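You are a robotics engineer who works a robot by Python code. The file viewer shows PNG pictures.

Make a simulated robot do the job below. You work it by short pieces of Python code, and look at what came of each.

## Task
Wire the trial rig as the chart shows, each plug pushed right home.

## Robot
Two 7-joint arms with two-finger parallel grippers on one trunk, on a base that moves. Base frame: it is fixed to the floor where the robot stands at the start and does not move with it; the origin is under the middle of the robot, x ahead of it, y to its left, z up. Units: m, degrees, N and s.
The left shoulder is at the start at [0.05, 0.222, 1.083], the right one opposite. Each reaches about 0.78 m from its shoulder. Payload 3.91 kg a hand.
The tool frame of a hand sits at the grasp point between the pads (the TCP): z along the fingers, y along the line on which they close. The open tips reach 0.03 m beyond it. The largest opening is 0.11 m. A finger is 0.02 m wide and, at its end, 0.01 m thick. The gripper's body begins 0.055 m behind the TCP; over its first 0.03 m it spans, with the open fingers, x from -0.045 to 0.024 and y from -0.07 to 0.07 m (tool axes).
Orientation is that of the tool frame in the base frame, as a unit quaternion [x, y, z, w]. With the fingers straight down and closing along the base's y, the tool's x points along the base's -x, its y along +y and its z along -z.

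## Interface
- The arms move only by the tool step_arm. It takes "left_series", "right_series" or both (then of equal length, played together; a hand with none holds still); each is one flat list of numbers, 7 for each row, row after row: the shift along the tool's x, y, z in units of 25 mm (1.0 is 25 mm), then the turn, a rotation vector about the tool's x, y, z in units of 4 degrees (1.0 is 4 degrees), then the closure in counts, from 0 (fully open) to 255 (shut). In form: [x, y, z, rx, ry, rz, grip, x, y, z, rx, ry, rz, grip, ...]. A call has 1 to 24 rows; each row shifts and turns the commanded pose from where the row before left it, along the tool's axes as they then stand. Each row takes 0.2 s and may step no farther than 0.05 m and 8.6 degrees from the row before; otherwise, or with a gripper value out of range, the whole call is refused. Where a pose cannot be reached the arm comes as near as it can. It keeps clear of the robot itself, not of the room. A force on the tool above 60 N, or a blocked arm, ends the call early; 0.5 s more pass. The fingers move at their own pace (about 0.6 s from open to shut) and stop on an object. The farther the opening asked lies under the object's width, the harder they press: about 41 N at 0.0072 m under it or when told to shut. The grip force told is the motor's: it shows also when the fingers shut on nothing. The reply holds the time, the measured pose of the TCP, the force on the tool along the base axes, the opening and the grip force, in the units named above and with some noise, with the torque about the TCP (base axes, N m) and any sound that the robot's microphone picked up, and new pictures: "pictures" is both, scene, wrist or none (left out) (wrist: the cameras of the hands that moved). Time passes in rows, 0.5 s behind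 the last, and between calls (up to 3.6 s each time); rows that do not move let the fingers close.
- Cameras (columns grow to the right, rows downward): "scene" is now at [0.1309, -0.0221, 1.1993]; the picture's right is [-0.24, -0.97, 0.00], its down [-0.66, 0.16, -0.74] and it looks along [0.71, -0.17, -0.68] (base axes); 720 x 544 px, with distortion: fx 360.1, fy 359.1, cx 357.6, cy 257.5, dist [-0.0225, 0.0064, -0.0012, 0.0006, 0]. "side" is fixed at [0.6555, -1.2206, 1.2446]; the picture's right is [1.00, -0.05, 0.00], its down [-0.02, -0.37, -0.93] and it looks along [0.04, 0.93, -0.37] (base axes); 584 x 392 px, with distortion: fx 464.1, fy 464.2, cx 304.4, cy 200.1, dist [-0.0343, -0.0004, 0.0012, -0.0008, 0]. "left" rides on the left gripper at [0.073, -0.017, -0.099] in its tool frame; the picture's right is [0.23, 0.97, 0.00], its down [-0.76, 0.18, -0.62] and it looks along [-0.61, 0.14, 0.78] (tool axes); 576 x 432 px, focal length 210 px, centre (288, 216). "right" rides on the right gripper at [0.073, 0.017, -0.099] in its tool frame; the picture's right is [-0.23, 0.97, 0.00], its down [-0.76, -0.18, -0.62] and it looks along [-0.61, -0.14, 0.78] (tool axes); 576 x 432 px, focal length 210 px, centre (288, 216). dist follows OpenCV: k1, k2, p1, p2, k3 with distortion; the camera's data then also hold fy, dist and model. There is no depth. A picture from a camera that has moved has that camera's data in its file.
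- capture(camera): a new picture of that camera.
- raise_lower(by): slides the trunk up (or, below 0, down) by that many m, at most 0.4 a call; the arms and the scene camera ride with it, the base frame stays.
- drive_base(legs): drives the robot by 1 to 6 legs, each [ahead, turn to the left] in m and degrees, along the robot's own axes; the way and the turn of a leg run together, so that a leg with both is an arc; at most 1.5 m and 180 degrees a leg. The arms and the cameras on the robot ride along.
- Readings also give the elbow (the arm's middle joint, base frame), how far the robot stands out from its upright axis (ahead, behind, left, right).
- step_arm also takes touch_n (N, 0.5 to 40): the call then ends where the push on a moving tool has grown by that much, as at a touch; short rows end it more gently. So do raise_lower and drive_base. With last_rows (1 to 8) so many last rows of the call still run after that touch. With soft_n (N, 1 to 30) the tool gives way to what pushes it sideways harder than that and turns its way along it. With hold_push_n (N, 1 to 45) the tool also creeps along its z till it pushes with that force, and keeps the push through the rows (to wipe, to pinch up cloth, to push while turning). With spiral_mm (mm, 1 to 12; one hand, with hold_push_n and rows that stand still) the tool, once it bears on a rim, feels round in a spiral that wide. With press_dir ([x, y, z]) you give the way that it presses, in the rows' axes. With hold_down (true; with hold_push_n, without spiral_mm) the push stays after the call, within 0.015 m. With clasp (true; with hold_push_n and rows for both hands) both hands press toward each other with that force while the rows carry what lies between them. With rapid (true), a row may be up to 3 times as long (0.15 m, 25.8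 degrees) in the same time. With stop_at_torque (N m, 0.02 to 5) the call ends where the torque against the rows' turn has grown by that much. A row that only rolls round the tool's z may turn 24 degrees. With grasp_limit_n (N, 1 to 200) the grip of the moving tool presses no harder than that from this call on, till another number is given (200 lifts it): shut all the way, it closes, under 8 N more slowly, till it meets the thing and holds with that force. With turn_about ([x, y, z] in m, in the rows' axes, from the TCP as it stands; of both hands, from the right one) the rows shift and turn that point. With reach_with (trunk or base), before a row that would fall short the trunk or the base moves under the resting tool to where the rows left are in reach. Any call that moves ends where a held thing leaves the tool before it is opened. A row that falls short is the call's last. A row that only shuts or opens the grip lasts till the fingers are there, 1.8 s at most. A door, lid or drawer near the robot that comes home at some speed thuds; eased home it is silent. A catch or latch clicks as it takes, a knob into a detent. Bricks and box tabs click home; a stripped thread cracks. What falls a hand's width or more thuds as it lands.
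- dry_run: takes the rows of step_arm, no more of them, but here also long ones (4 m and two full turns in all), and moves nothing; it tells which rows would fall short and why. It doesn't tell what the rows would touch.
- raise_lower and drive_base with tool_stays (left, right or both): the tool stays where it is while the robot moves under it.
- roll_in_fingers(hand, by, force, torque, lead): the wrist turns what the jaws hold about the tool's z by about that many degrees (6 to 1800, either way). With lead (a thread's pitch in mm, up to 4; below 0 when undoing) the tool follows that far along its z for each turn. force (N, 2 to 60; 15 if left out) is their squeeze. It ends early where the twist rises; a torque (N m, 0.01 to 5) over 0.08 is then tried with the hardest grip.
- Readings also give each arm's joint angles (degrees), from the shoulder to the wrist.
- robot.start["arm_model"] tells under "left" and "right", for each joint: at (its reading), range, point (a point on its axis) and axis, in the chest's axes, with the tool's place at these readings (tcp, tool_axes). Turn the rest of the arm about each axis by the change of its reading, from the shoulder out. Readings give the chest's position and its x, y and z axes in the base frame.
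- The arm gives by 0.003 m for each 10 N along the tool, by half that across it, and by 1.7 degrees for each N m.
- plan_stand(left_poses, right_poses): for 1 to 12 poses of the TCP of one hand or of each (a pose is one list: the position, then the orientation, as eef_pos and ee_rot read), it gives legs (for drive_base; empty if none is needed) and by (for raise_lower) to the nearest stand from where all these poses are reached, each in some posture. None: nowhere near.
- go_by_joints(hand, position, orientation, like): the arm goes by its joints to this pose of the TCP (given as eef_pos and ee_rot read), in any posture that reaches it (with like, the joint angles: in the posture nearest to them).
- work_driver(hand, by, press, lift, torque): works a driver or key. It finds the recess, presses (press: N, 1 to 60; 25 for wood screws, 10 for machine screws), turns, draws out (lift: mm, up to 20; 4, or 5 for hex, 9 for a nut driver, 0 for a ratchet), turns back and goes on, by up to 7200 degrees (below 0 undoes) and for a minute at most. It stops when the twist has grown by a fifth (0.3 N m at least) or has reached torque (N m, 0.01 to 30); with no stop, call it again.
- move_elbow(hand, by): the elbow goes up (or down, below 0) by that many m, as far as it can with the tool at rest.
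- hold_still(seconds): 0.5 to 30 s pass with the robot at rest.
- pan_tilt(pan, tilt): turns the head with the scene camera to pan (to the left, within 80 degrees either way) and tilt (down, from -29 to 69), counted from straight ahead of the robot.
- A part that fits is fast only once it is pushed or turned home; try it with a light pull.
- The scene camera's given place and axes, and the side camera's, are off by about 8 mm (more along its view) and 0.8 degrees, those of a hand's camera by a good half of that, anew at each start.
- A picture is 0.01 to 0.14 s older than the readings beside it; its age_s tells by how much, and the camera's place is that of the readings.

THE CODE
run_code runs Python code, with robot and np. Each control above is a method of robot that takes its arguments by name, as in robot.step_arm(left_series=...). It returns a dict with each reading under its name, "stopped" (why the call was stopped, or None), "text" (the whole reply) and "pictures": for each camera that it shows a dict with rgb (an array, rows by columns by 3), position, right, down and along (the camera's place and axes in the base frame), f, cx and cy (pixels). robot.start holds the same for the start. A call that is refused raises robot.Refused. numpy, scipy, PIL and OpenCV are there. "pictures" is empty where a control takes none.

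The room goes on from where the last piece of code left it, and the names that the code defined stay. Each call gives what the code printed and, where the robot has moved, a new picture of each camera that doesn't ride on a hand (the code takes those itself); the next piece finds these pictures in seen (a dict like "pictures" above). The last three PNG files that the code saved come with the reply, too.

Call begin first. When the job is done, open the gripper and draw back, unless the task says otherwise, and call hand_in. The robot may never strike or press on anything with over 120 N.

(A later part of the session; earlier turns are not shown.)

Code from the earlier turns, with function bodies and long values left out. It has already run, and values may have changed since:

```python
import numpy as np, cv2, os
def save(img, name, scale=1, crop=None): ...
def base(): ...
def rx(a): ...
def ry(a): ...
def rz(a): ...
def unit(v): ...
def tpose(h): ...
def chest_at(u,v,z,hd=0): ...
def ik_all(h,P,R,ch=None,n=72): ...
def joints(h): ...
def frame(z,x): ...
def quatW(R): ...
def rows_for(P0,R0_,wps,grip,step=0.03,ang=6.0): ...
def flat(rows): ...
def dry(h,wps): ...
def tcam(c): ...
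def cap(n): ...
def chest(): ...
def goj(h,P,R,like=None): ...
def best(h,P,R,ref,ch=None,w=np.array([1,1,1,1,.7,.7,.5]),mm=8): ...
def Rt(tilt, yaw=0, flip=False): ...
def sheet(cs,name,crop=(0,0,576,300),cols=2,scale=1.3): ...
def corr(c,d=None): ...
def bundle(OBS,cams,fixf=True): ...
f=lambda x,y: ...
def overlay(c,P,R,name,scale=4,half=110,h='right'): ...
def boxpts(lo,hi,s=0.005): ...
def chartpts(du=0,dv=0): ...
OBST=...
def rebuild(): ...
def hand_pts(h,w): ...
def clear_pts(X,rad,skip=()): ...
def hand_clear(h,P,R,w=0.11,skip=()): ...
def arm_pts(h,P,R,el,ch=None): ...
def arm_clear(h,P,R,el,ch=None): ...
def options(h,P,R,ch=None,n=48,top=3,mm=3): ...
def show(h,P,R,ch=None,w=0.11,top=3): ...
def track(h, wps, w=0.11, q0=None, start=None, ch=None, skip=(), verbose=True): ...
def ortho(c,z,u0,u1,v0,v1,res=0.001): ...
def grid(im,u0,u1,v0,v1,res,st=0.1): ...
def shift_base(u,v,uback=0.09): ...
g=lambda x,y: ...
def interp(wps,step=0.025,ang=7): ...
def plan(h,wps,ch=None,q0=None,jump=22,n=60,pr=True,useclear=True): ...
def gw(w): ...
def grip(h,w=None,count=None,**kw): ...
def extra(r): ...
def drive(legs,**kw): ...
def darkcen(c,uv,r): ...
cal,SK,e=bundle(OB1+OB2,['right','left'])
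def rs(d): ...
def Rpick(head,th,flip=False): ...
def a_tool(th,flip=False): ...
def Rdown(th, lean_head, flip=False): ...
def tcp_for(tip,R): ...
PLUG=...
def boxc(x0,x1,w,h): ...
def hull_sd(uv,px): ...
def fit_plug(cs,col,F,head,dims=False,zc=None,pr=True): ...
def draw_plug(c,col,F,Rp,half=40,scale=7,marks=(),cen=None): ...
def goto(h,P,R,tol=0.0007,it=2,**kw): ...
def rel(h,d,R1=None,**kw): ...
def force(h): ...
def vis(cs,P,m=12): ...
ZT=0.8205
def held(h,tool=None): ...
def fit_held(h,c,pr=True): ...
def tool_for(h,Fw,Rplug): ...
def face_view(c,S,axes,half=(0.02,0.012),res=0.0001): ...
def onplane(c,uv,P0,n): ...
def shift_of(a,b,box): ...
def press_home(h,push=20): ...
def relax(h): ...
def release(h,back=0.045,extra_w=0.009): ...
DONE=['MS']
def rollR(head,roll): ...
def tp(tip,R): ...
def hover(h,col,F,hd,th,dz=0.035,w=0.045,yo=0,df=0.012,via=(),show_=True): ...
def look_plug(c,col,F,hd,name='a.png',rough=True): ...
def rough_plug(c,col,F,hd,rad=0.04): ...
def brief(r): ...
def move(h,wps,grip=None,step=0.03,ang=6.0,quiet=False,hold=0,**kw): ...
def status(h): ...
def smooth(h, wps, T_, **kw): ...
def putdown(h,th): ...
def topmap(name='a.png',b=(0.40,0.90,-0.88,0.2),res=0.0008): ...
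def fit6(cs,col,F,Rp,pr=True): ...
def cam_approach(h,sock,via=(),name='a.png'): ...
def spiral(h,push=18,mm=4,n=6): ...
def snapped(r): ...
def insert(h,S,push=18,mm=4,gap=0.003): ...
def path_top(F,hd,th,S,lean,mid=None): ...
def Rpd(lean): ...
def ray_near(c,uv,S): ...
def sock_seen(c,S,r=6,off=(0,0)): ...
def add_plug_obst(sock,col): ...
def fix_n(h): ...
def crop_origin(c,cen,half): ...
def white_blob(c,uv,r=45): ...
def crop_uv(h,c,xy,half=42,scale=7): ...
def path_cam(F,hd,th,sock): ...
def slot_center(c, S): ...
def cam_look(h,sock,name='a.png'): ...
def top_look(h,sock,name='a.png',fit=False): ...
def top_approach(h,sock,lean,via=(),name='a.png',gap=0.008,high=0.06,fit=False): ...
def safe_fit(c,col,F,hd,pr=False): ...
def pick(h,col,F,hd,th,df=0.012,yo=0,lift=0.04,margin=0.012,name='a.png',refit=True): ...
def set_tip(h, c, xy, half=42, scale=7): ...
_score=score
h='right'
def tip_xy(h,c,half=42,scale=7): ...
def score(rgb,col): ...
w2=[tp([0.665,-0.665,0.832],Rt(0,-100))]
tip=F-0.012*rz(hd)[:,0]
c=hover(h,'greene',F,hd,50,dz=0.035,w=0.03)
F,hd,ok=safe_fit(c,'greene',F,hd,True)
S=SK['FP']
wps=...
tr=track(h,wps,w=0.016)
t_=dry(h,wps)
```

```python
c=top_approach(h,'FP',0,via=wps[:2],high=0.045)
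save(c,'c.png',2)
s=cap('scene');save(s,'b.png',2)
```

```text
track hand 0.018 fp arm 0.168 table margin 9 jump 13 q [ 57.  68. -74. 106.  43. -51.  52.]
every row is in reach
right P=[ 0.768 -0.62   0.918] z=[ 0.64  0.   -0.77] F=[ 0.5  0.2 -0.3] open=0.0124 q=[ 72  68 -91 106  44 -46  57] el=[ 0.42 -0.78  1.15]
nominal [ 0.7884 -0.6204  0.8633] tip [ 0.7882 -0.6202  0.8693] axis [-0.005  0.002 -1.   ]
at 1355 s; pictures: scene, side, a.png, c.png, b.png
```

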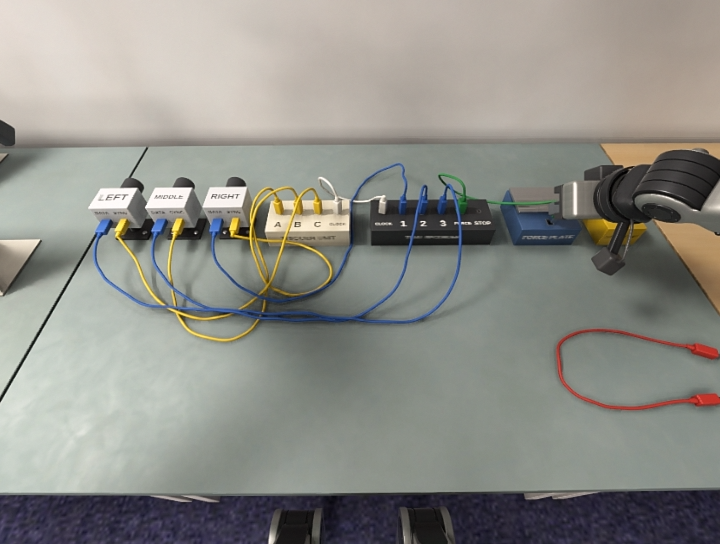

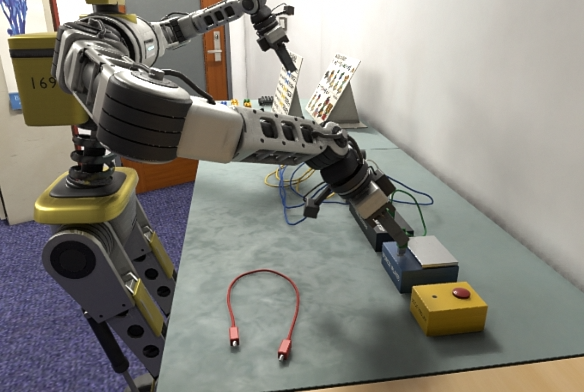

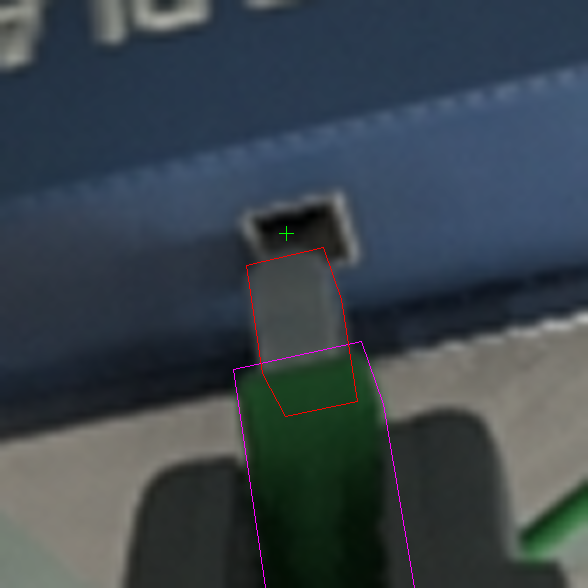

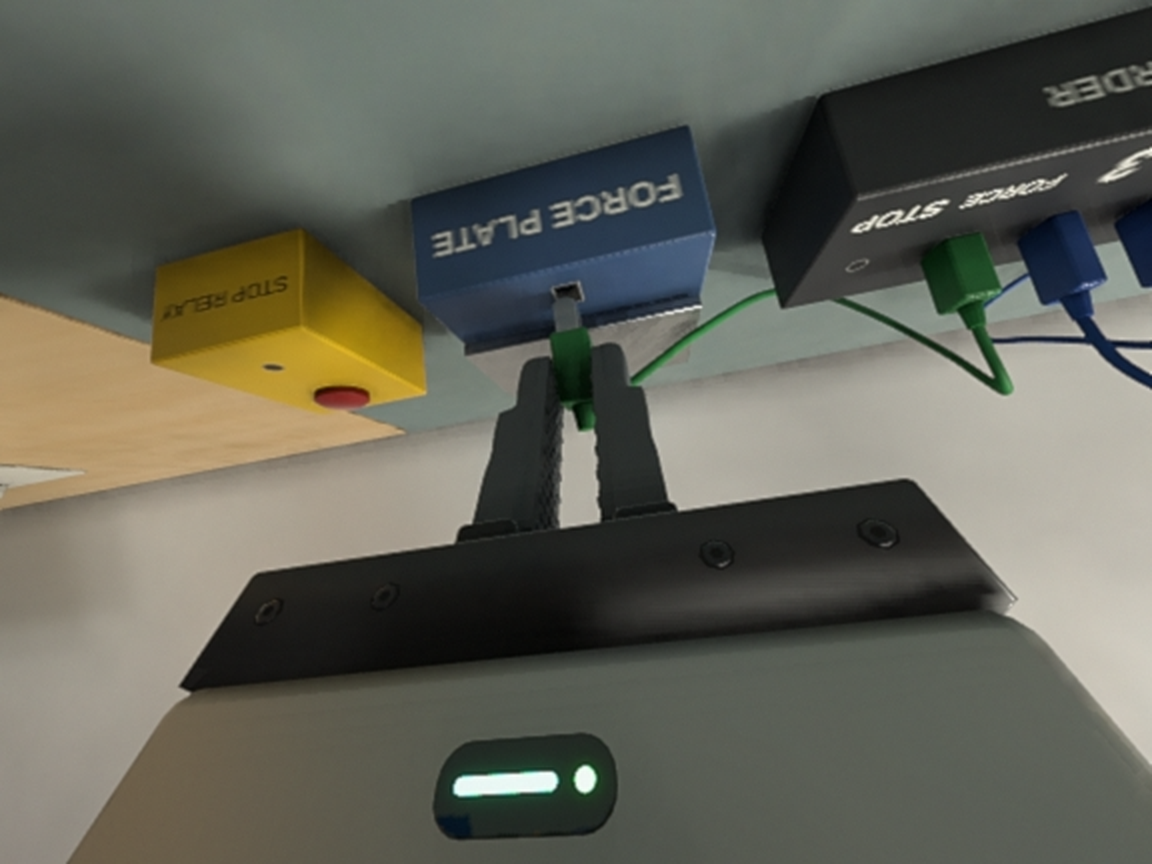

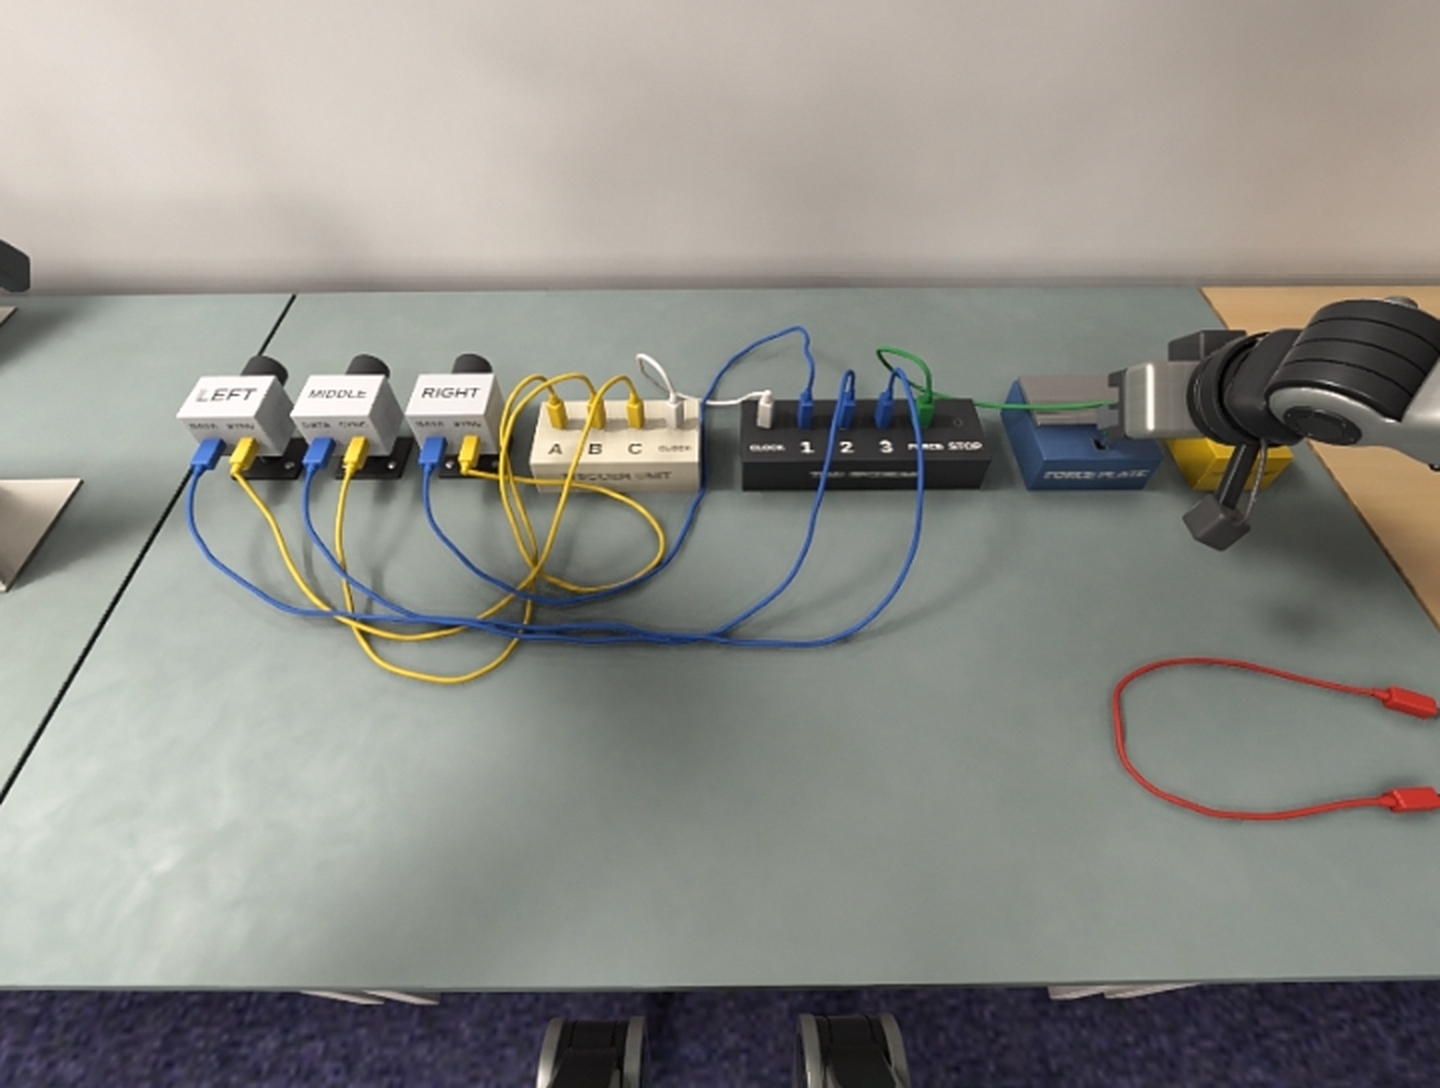

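```python
t=tip_xy(h,c)
S=ray_near(c,crop_uv(h,c,(302,237)),SK['FP']);print(S)
set_tip(h,c,t+[3,1])
r=insert(h,S,push=18,mm=4)
c=top_look(h,'FP')
assert snapped(r)
release(h,extra_w=0.008)
DONE.append('FP');add_plug_obst('FP','green')
c=cap(h);save(c,'c.png',2)
P,R=tpose(h);move(h,[(P-0.05*R[:,2]+[-0.0,-0.0,0.02],None)],step=0.015)
s=topmap('b.png')
```

```text
[ 0.7889 -0.6189  0.8638]
tip moved [-0.   0.3  0.2] in tool [ 0.0078 -0.0005  0.0406]
spiral ('stopped in row 6 (right hand): it sank and bears again, or is held from two sides', ['the right tool went since the first touch: [-0.0012, -0.0002, -0.0066]', 'heard: snap']) | face [ 0.7891 -0.6186  0.8647] F [-1.9 -0.4  2.8] open 0.0127
  body face short of the socket face by 0.9 mm
nominal [ 0.7884 -0.6204  0.8633] tip [ 0.7895 -0.6186  0.8528] axis [ 0.029  0.002 -1.   ]
grip right 0.0206 0.1 [0.1 0.8 0.4]
right P=[ 0.703 -0.62   0.994] z=[ 0.66  0.01 -0.75] F=[-0.6  0.2  0.3] open=0.0206 q=[ 74  82 -85 126  48 -55  56] el=[ 0.36 -0.8   1.17]
at 1365 s; pictures: scene, side, a.png, c.png, b.png
```

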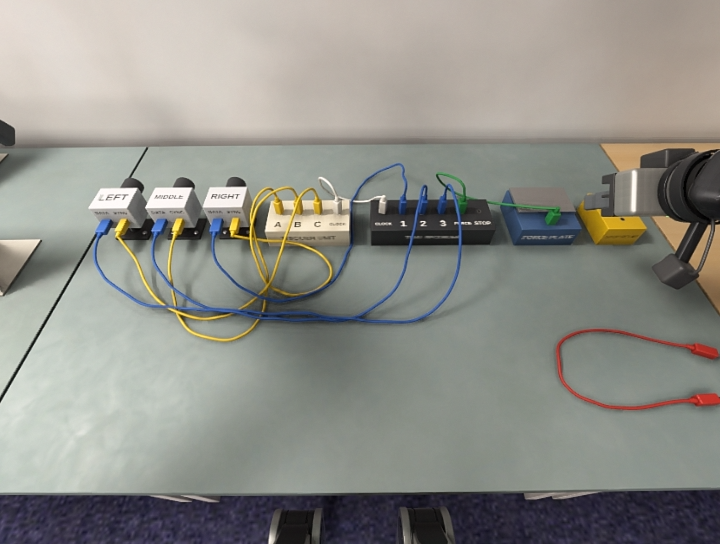

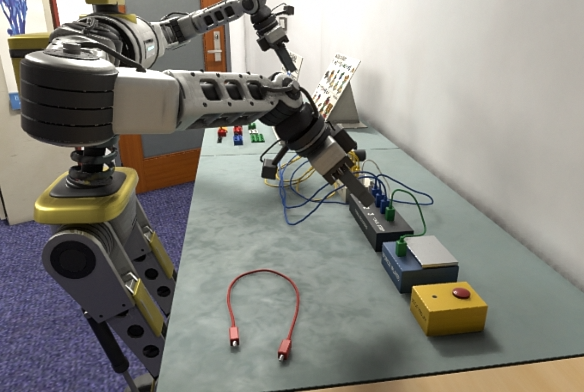

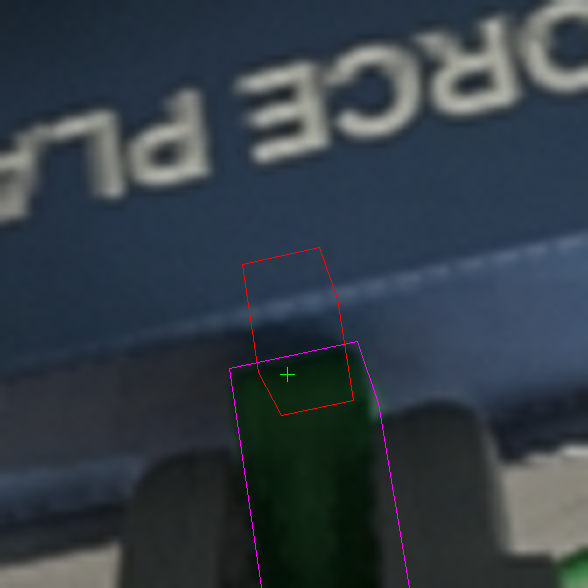

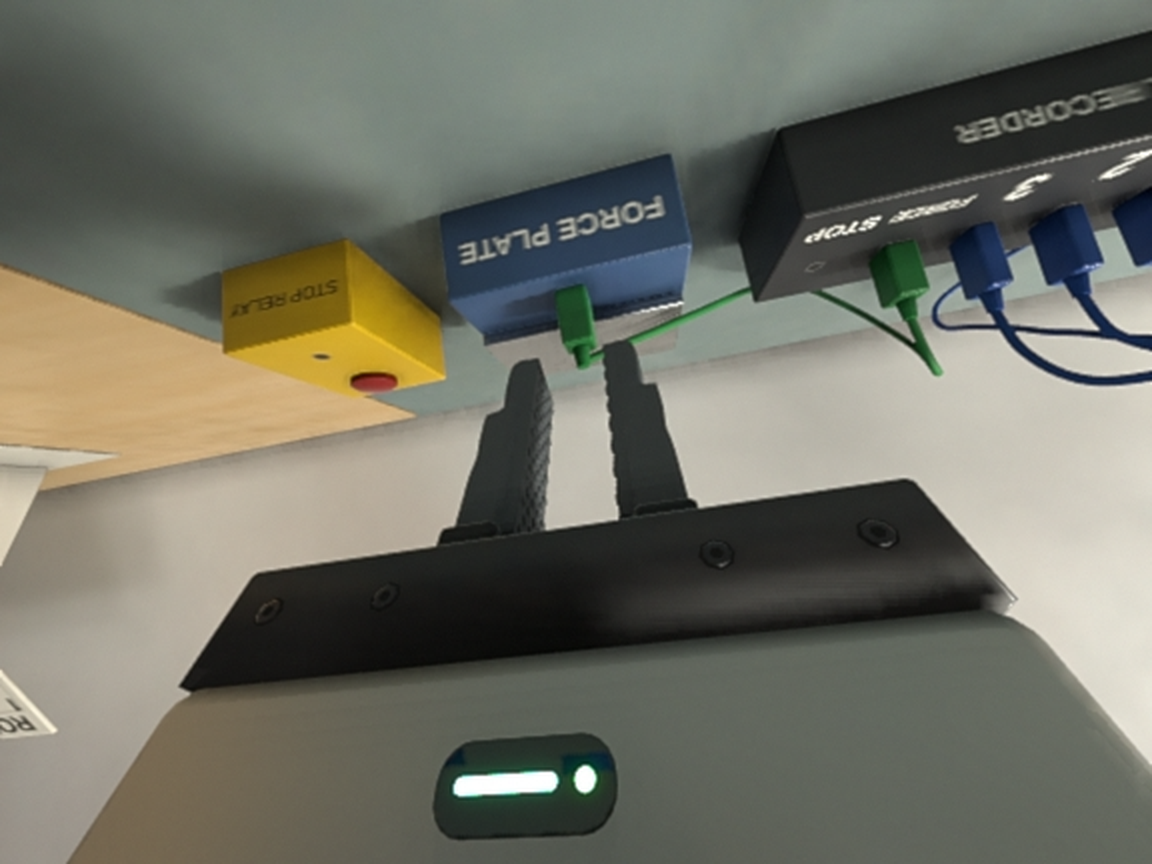

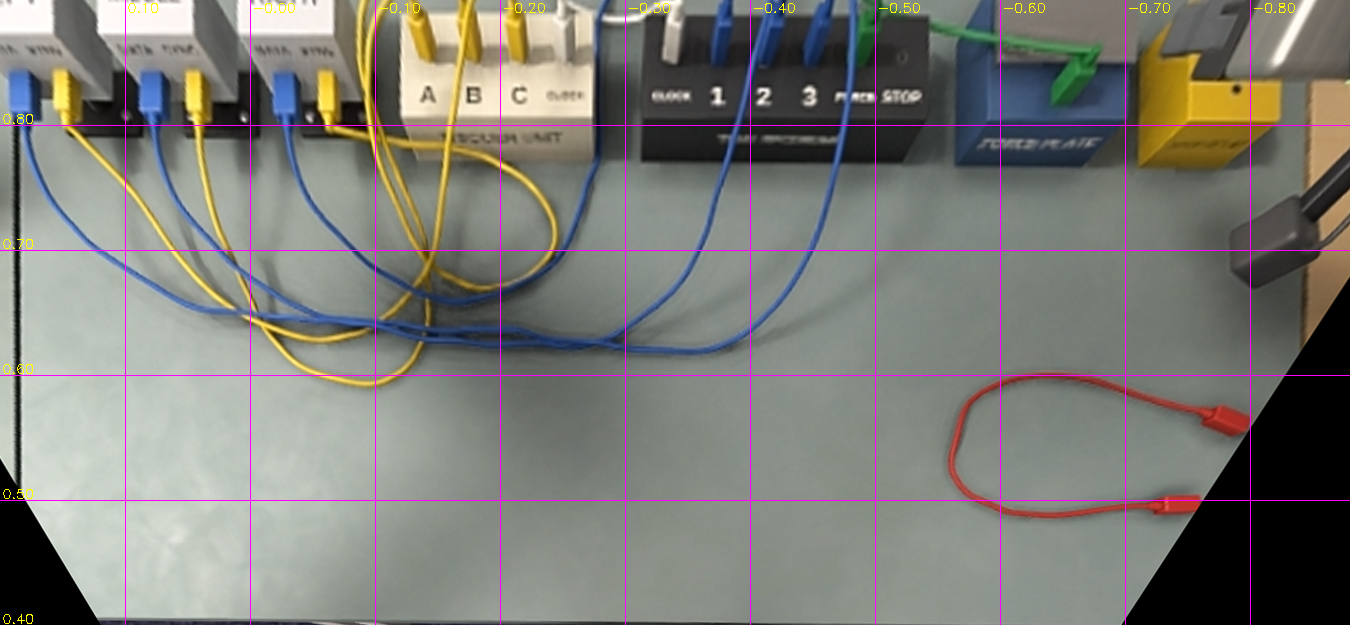

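```python
F,hd=np.array([0.498,-0.76,0.8265]),-90
via=[(np.array([0.62,-0.68,1.0]),Rt(0,-150)),(np.array([0.53,-0.72,0.95]),Rt(25,-95))]
c=hover(h,'red',F,hd,50,dz=0.035,w=0.035,via=via)
F,hd=rough_plug(c,'red',F,hd,rad=0.028)
F,hd=look_plug(c,'red',F,hd,'a.png',rough=False);save(c,'b.png',2)
```

```text
track hand 0.035 table arm 0.146 table margin 1 jump 32 q [  17.   76.  -57.  131.   25. -114.  -35.]
right P=[ 0.499 -0.724  0.881] z=[-0.   -0.77 -0.64] F=[ 0.4 -0.4 -0.1] open=0.0347 q=[  62   77 -106  130   33 -109  -25] el=[ 0.37 -0.8   1.15]
plug red [ 0.4993 -0.7585  0.8265] head -88.2 rms 0.091
at 1372 s; pictures: scene, side, a.png, b.png
```

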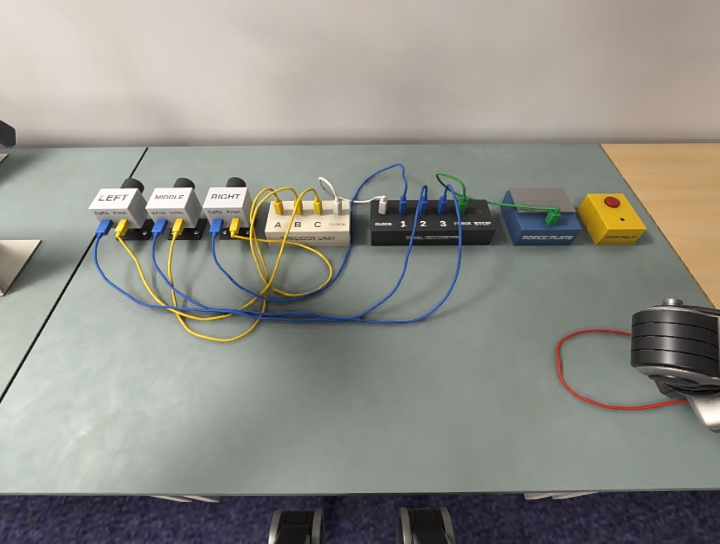

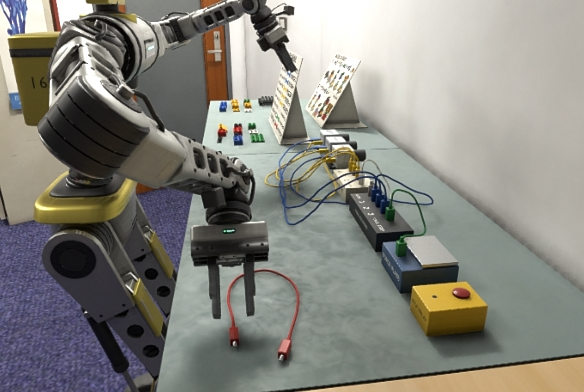

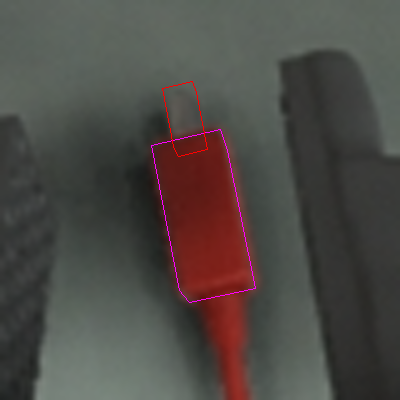

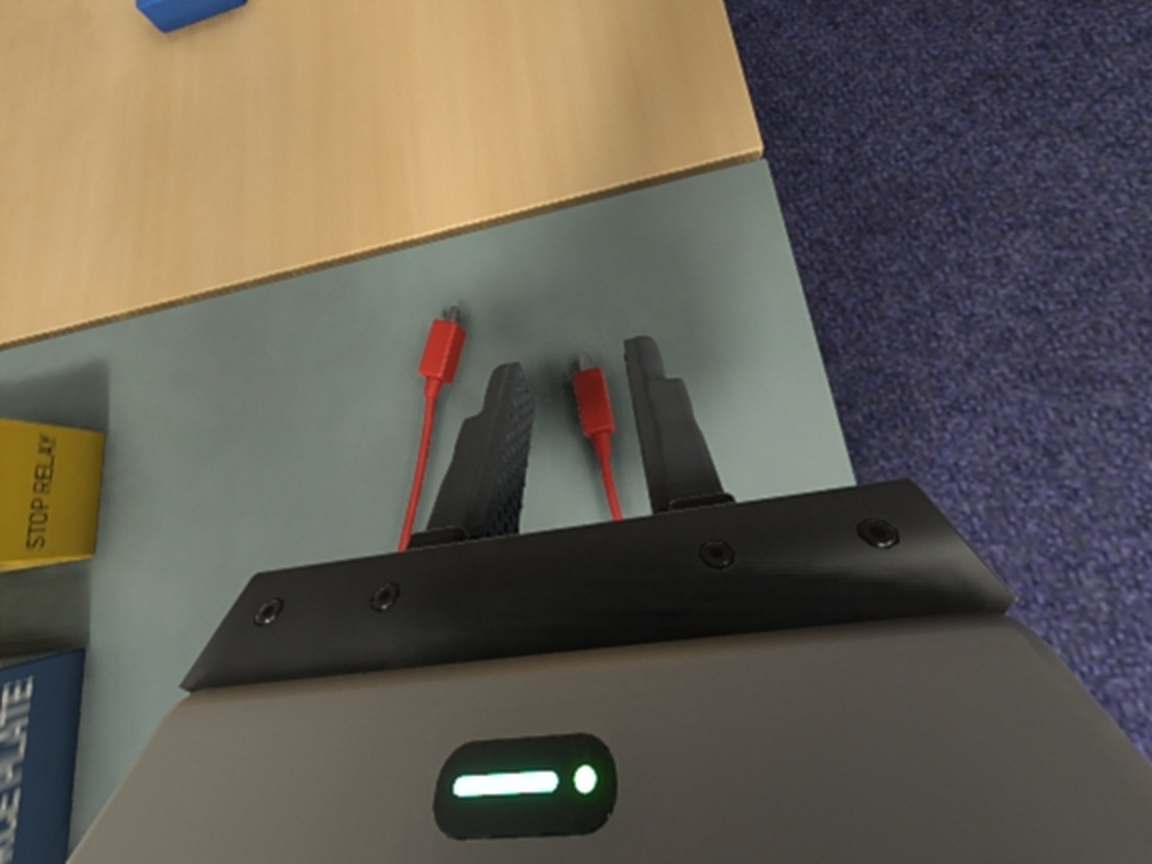

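```python
pick(h,'red',F,hd,50,margin=0.012,lift=0.03)
fix_n(h)
wps=[tool_for(h,[0.54,-0.68,0.92],rz(-90)@ry(35)),tool_for(h,[0.57,-0.54,0.95],Rpd(80)),tool_for(h,[0.60,-0.42,0.98],Rpd(70)),tool_for(h,[0.72,-0.52,0.99],Rpd(45))]
tr=track(h,wps,w=0.016);t_=dry(h,wps);print(t_)
assert tr and t_.startswith('every') and tr[0][0]>0.01
move(h,wps,step=0.015,ang=5,hold=2)
s=cap('scene');save(s,'b.png',2)
for l in (15,30,45): print(l,hand_clear(h,*tool_for(h,SK['RS'],Rpd(l)),0.02,('rec',)))
```

```text
! stopped in row 9 (right hand): touch []
  touch at 0.8212 [-0.5  0.1  0.8]
plug red [ 0.5    -0.7592  0.8265] head -88.5 rms 0.096 
grip right 0.0117 40.5 [0.2 0.3 0.8]
held shift along,side (mm) [-0.1 -0.7] rms 0.085
  in tool [0.0061 0.0007 0.0393]
  n fix mm 1.7
  track hand 0.042 table arm 0.135 table margin 8 jump 104 q [ 28.  57. -16. 117.  76. -77.  -9.]
every row is in reach
right P=[ 0.703 -0.535  1.026] z=[ 0.46  0.45 -0.77] F=[ 0.7  0.3 -1.2] open=0.0117 q=[ 79  76 -82 118  89 -49  -5] el=[ 0.39 -0.8   1.18]
15 (0.007343848931397956, 'pRF')
30 (0.007870095275543196, 'pRF')
45 (0.01007713827583433, 'pRF')
at 1389 s; pictures: scene, side, a.png, b.png
```

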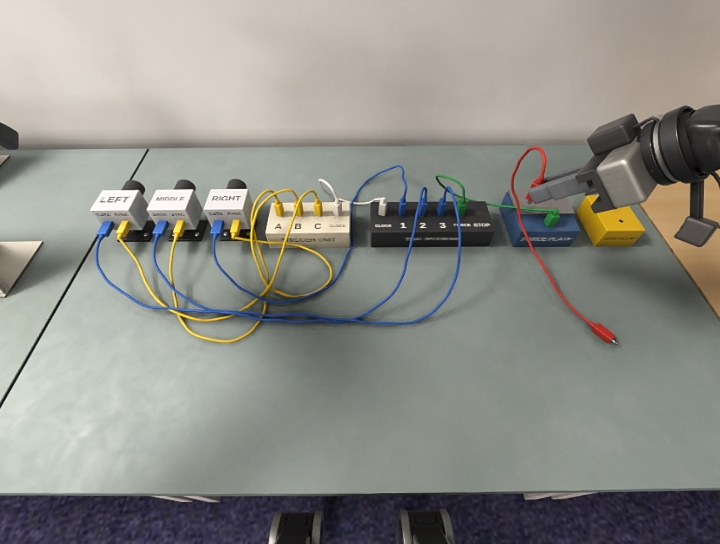

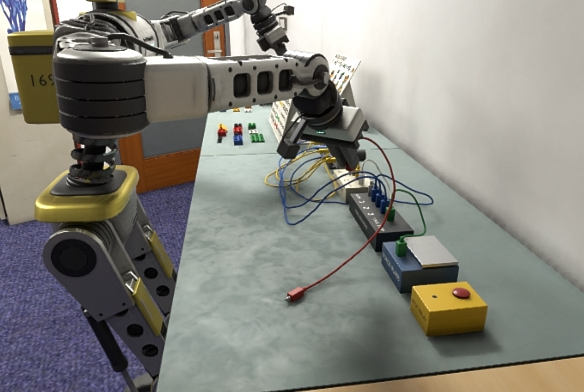

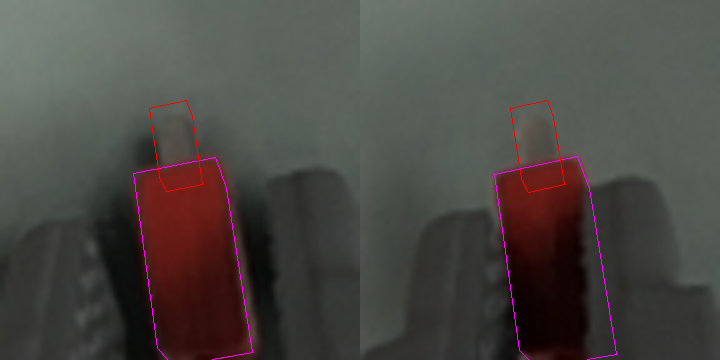

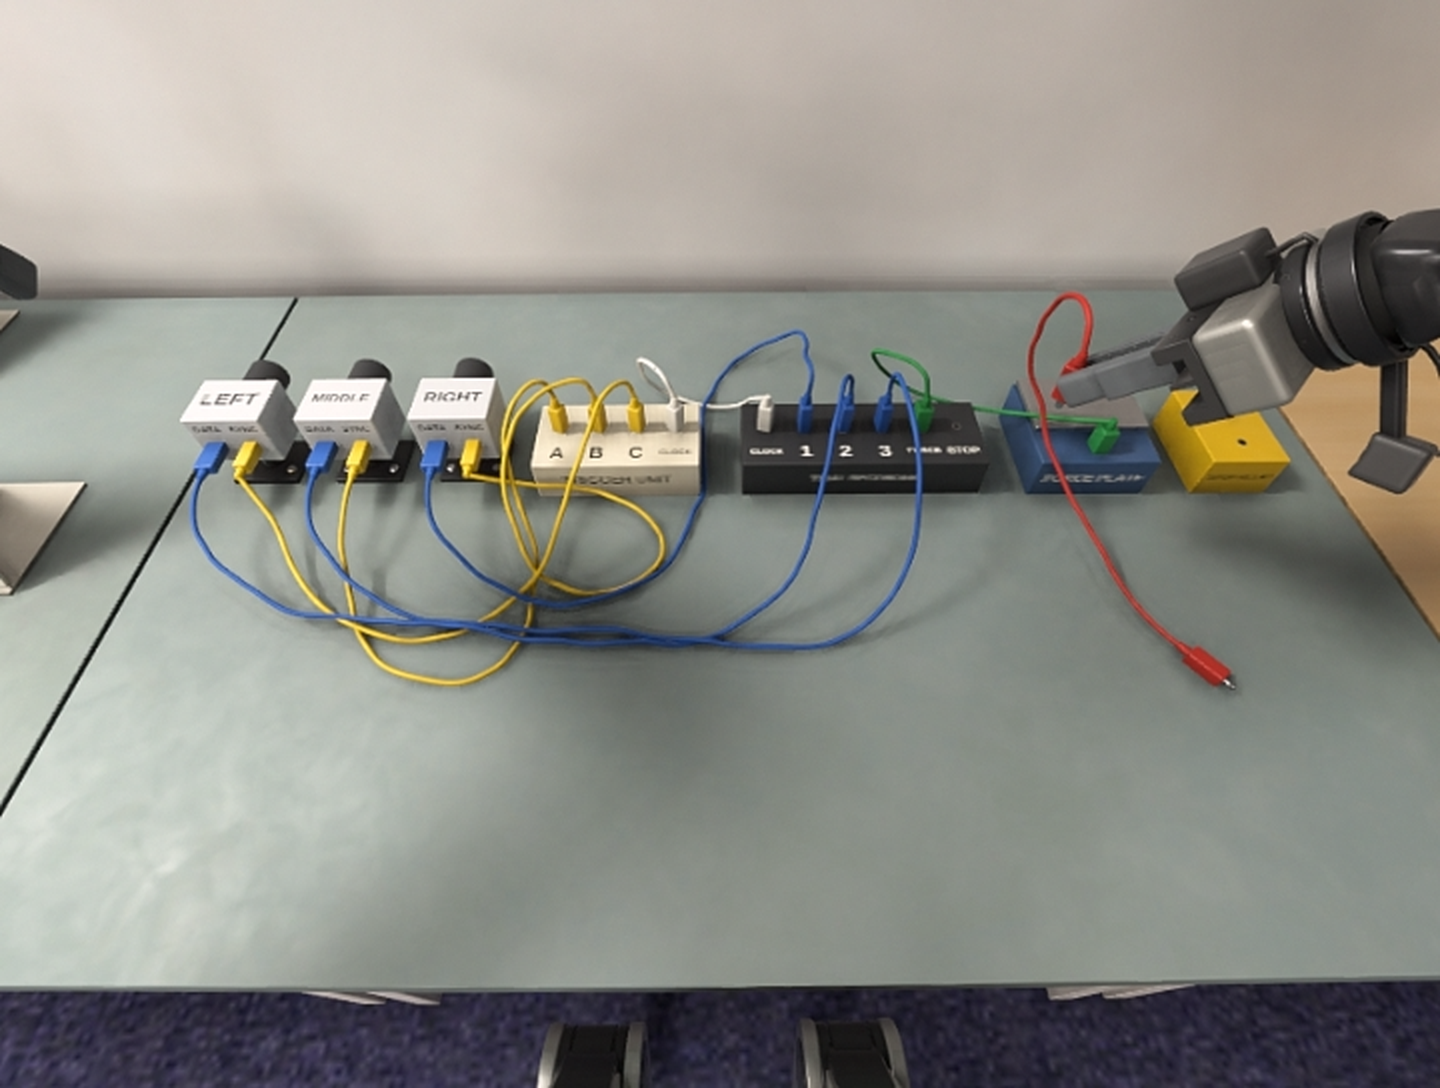

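```python
via=[tool_for(h,[0.81,-0.48,0.99],Rpd(35)),tool_for(h,[0.819,-0.497,0.94],Rpd(35))]
c=top_approach(h,'RS',35,via=via,high=0.04)
save(c,'c.png',2)
s=cap('scene');save(s,'b.png',2)
```

```text
track hand 0.012 pRF arm 0.204 table margin 28 jump 5 q [ 67.  56. -84.  94.  73. -39.   6.]
every row is in reach
right P=[ 0.803 -0.516  0.917] z=[ 0.52  0.37 -0.77] F=[ 0.4 -0.9  0.5] open=0.0117 q=[ 75  56 -92  94  76 -36   7] el=[ 0.48 -0.75  1.14]
nominal [ 0.819  -0.5042  0.8631] tip [ 0.8207 -0.5028  0.8716] axis [-0.006  0.003 -1.   ]
at 1393 s; pictures: scene, side, a.png, c.png, b.png
```

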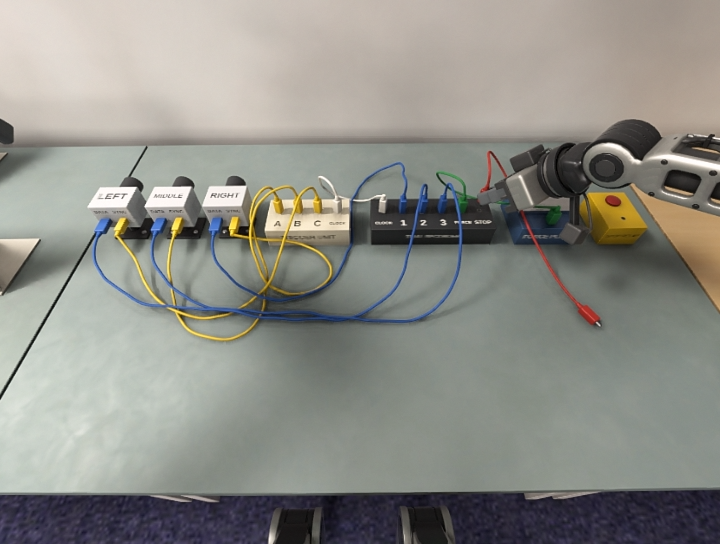

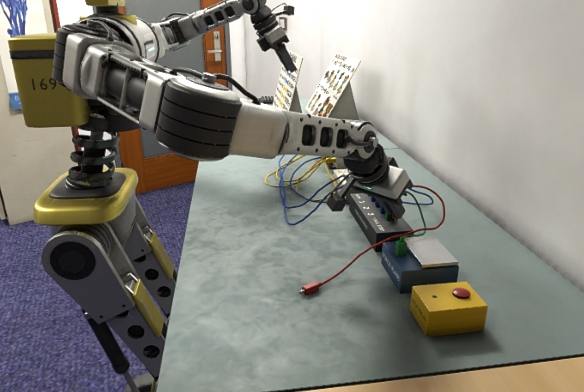

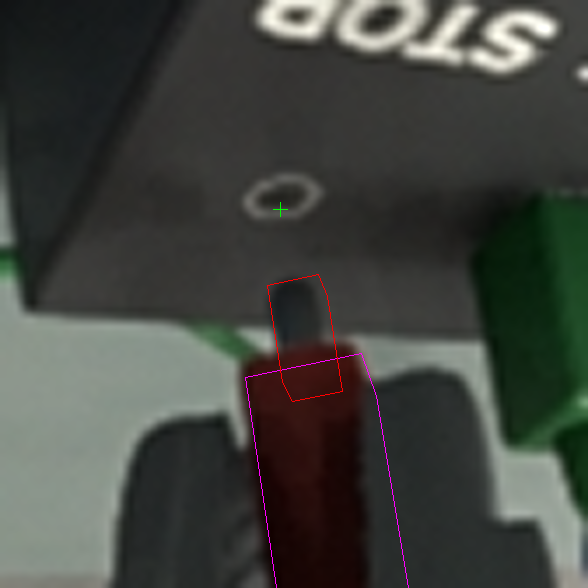

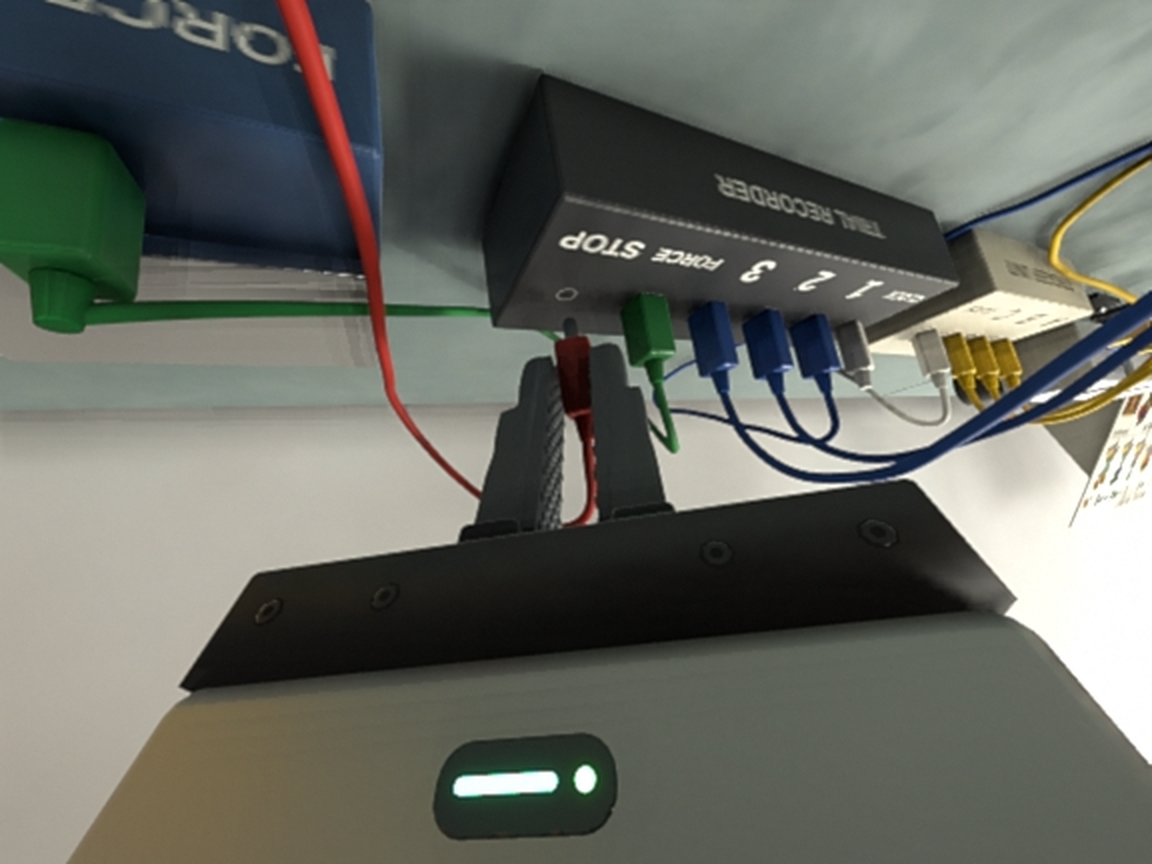

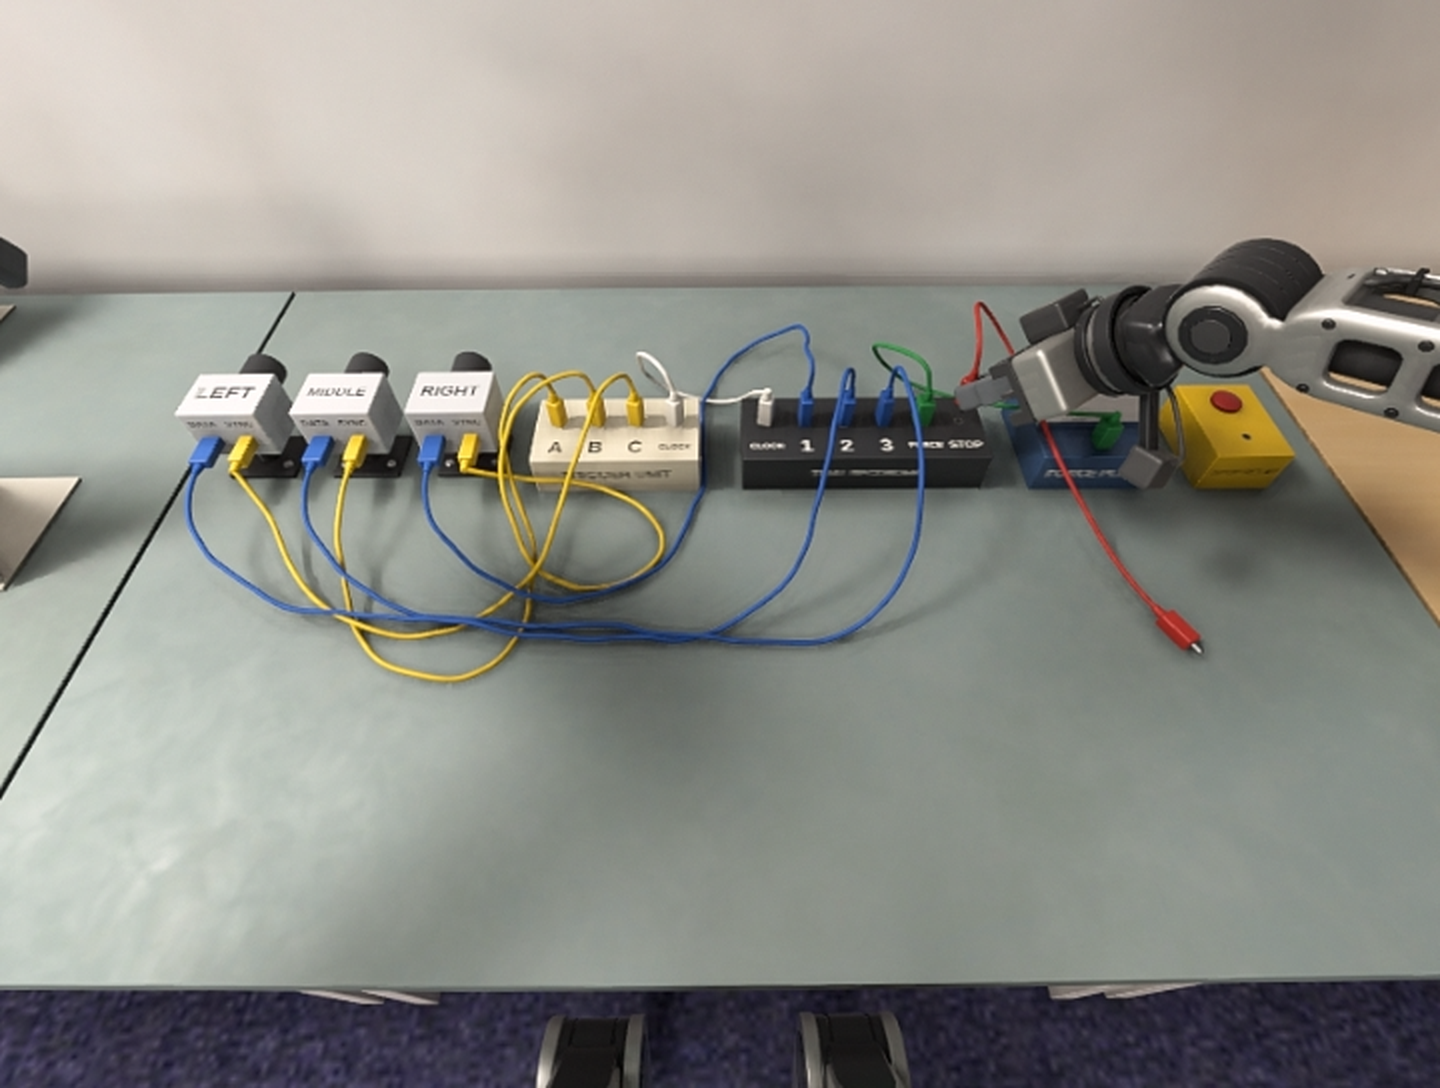

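```python
t=tip_xy(h,c)
S=ray_near(c,crop_uv(h,c,(283,197)),SK['RS']);print(S)
set_tip(h,c,t+[-1,-4])
r=insert(h,S,push=18,mm=4)
c=top_look(h,'RS')
assert snapped(r)
release(h,extra_w=0.008)
DONE.append('RS');add_plug_obst('RS','red')
c=cap(h);save(c,'c.png',2)
P,R=tpose(h);move(h,[(P-0.05*R[:,2]+[-0.0,-0.0,0.02],None)],step=0.015)
s=topmap('b.png')
```

```text
[ 0.8183 -0.5041  0.862 ]
tip moved [ 0.  -0.  -0.5] in tool [0.0059 0.0006 0.0407]
spiral ('stopped in row 6 (right hand): it sank and bears again, or is held from two sides', ['the right tool went since the first touch: [-0.0011, -0.0007, -0.0072]', 'heard: snap']) | face [ 0.819  -0.504   0.8642] F [-2.  -0.2  2.3] open 0.0117
  body face short of the socket face by 2.2 mm
nominal [ 0.819  -0.5042  0.8631] tip [ 0.8194 -0.5037  0.8532] axis [ 0.033  0.026 -0.999]
grip right 0.0195 0.0 [-0.2  0.5  0.6]
right P=[ 0.747 -0.552  0.986] z=[ 0.55  0.39 -0.74] F=[-0.9 -0.4 -0.3] open=0.0195 q=[ 77  72 -87 111  79 -41   6] el=[ 0.41 -0.79  1.16]
at 1404 s; pictures: scene, side, a.png, c.png, b.png
```

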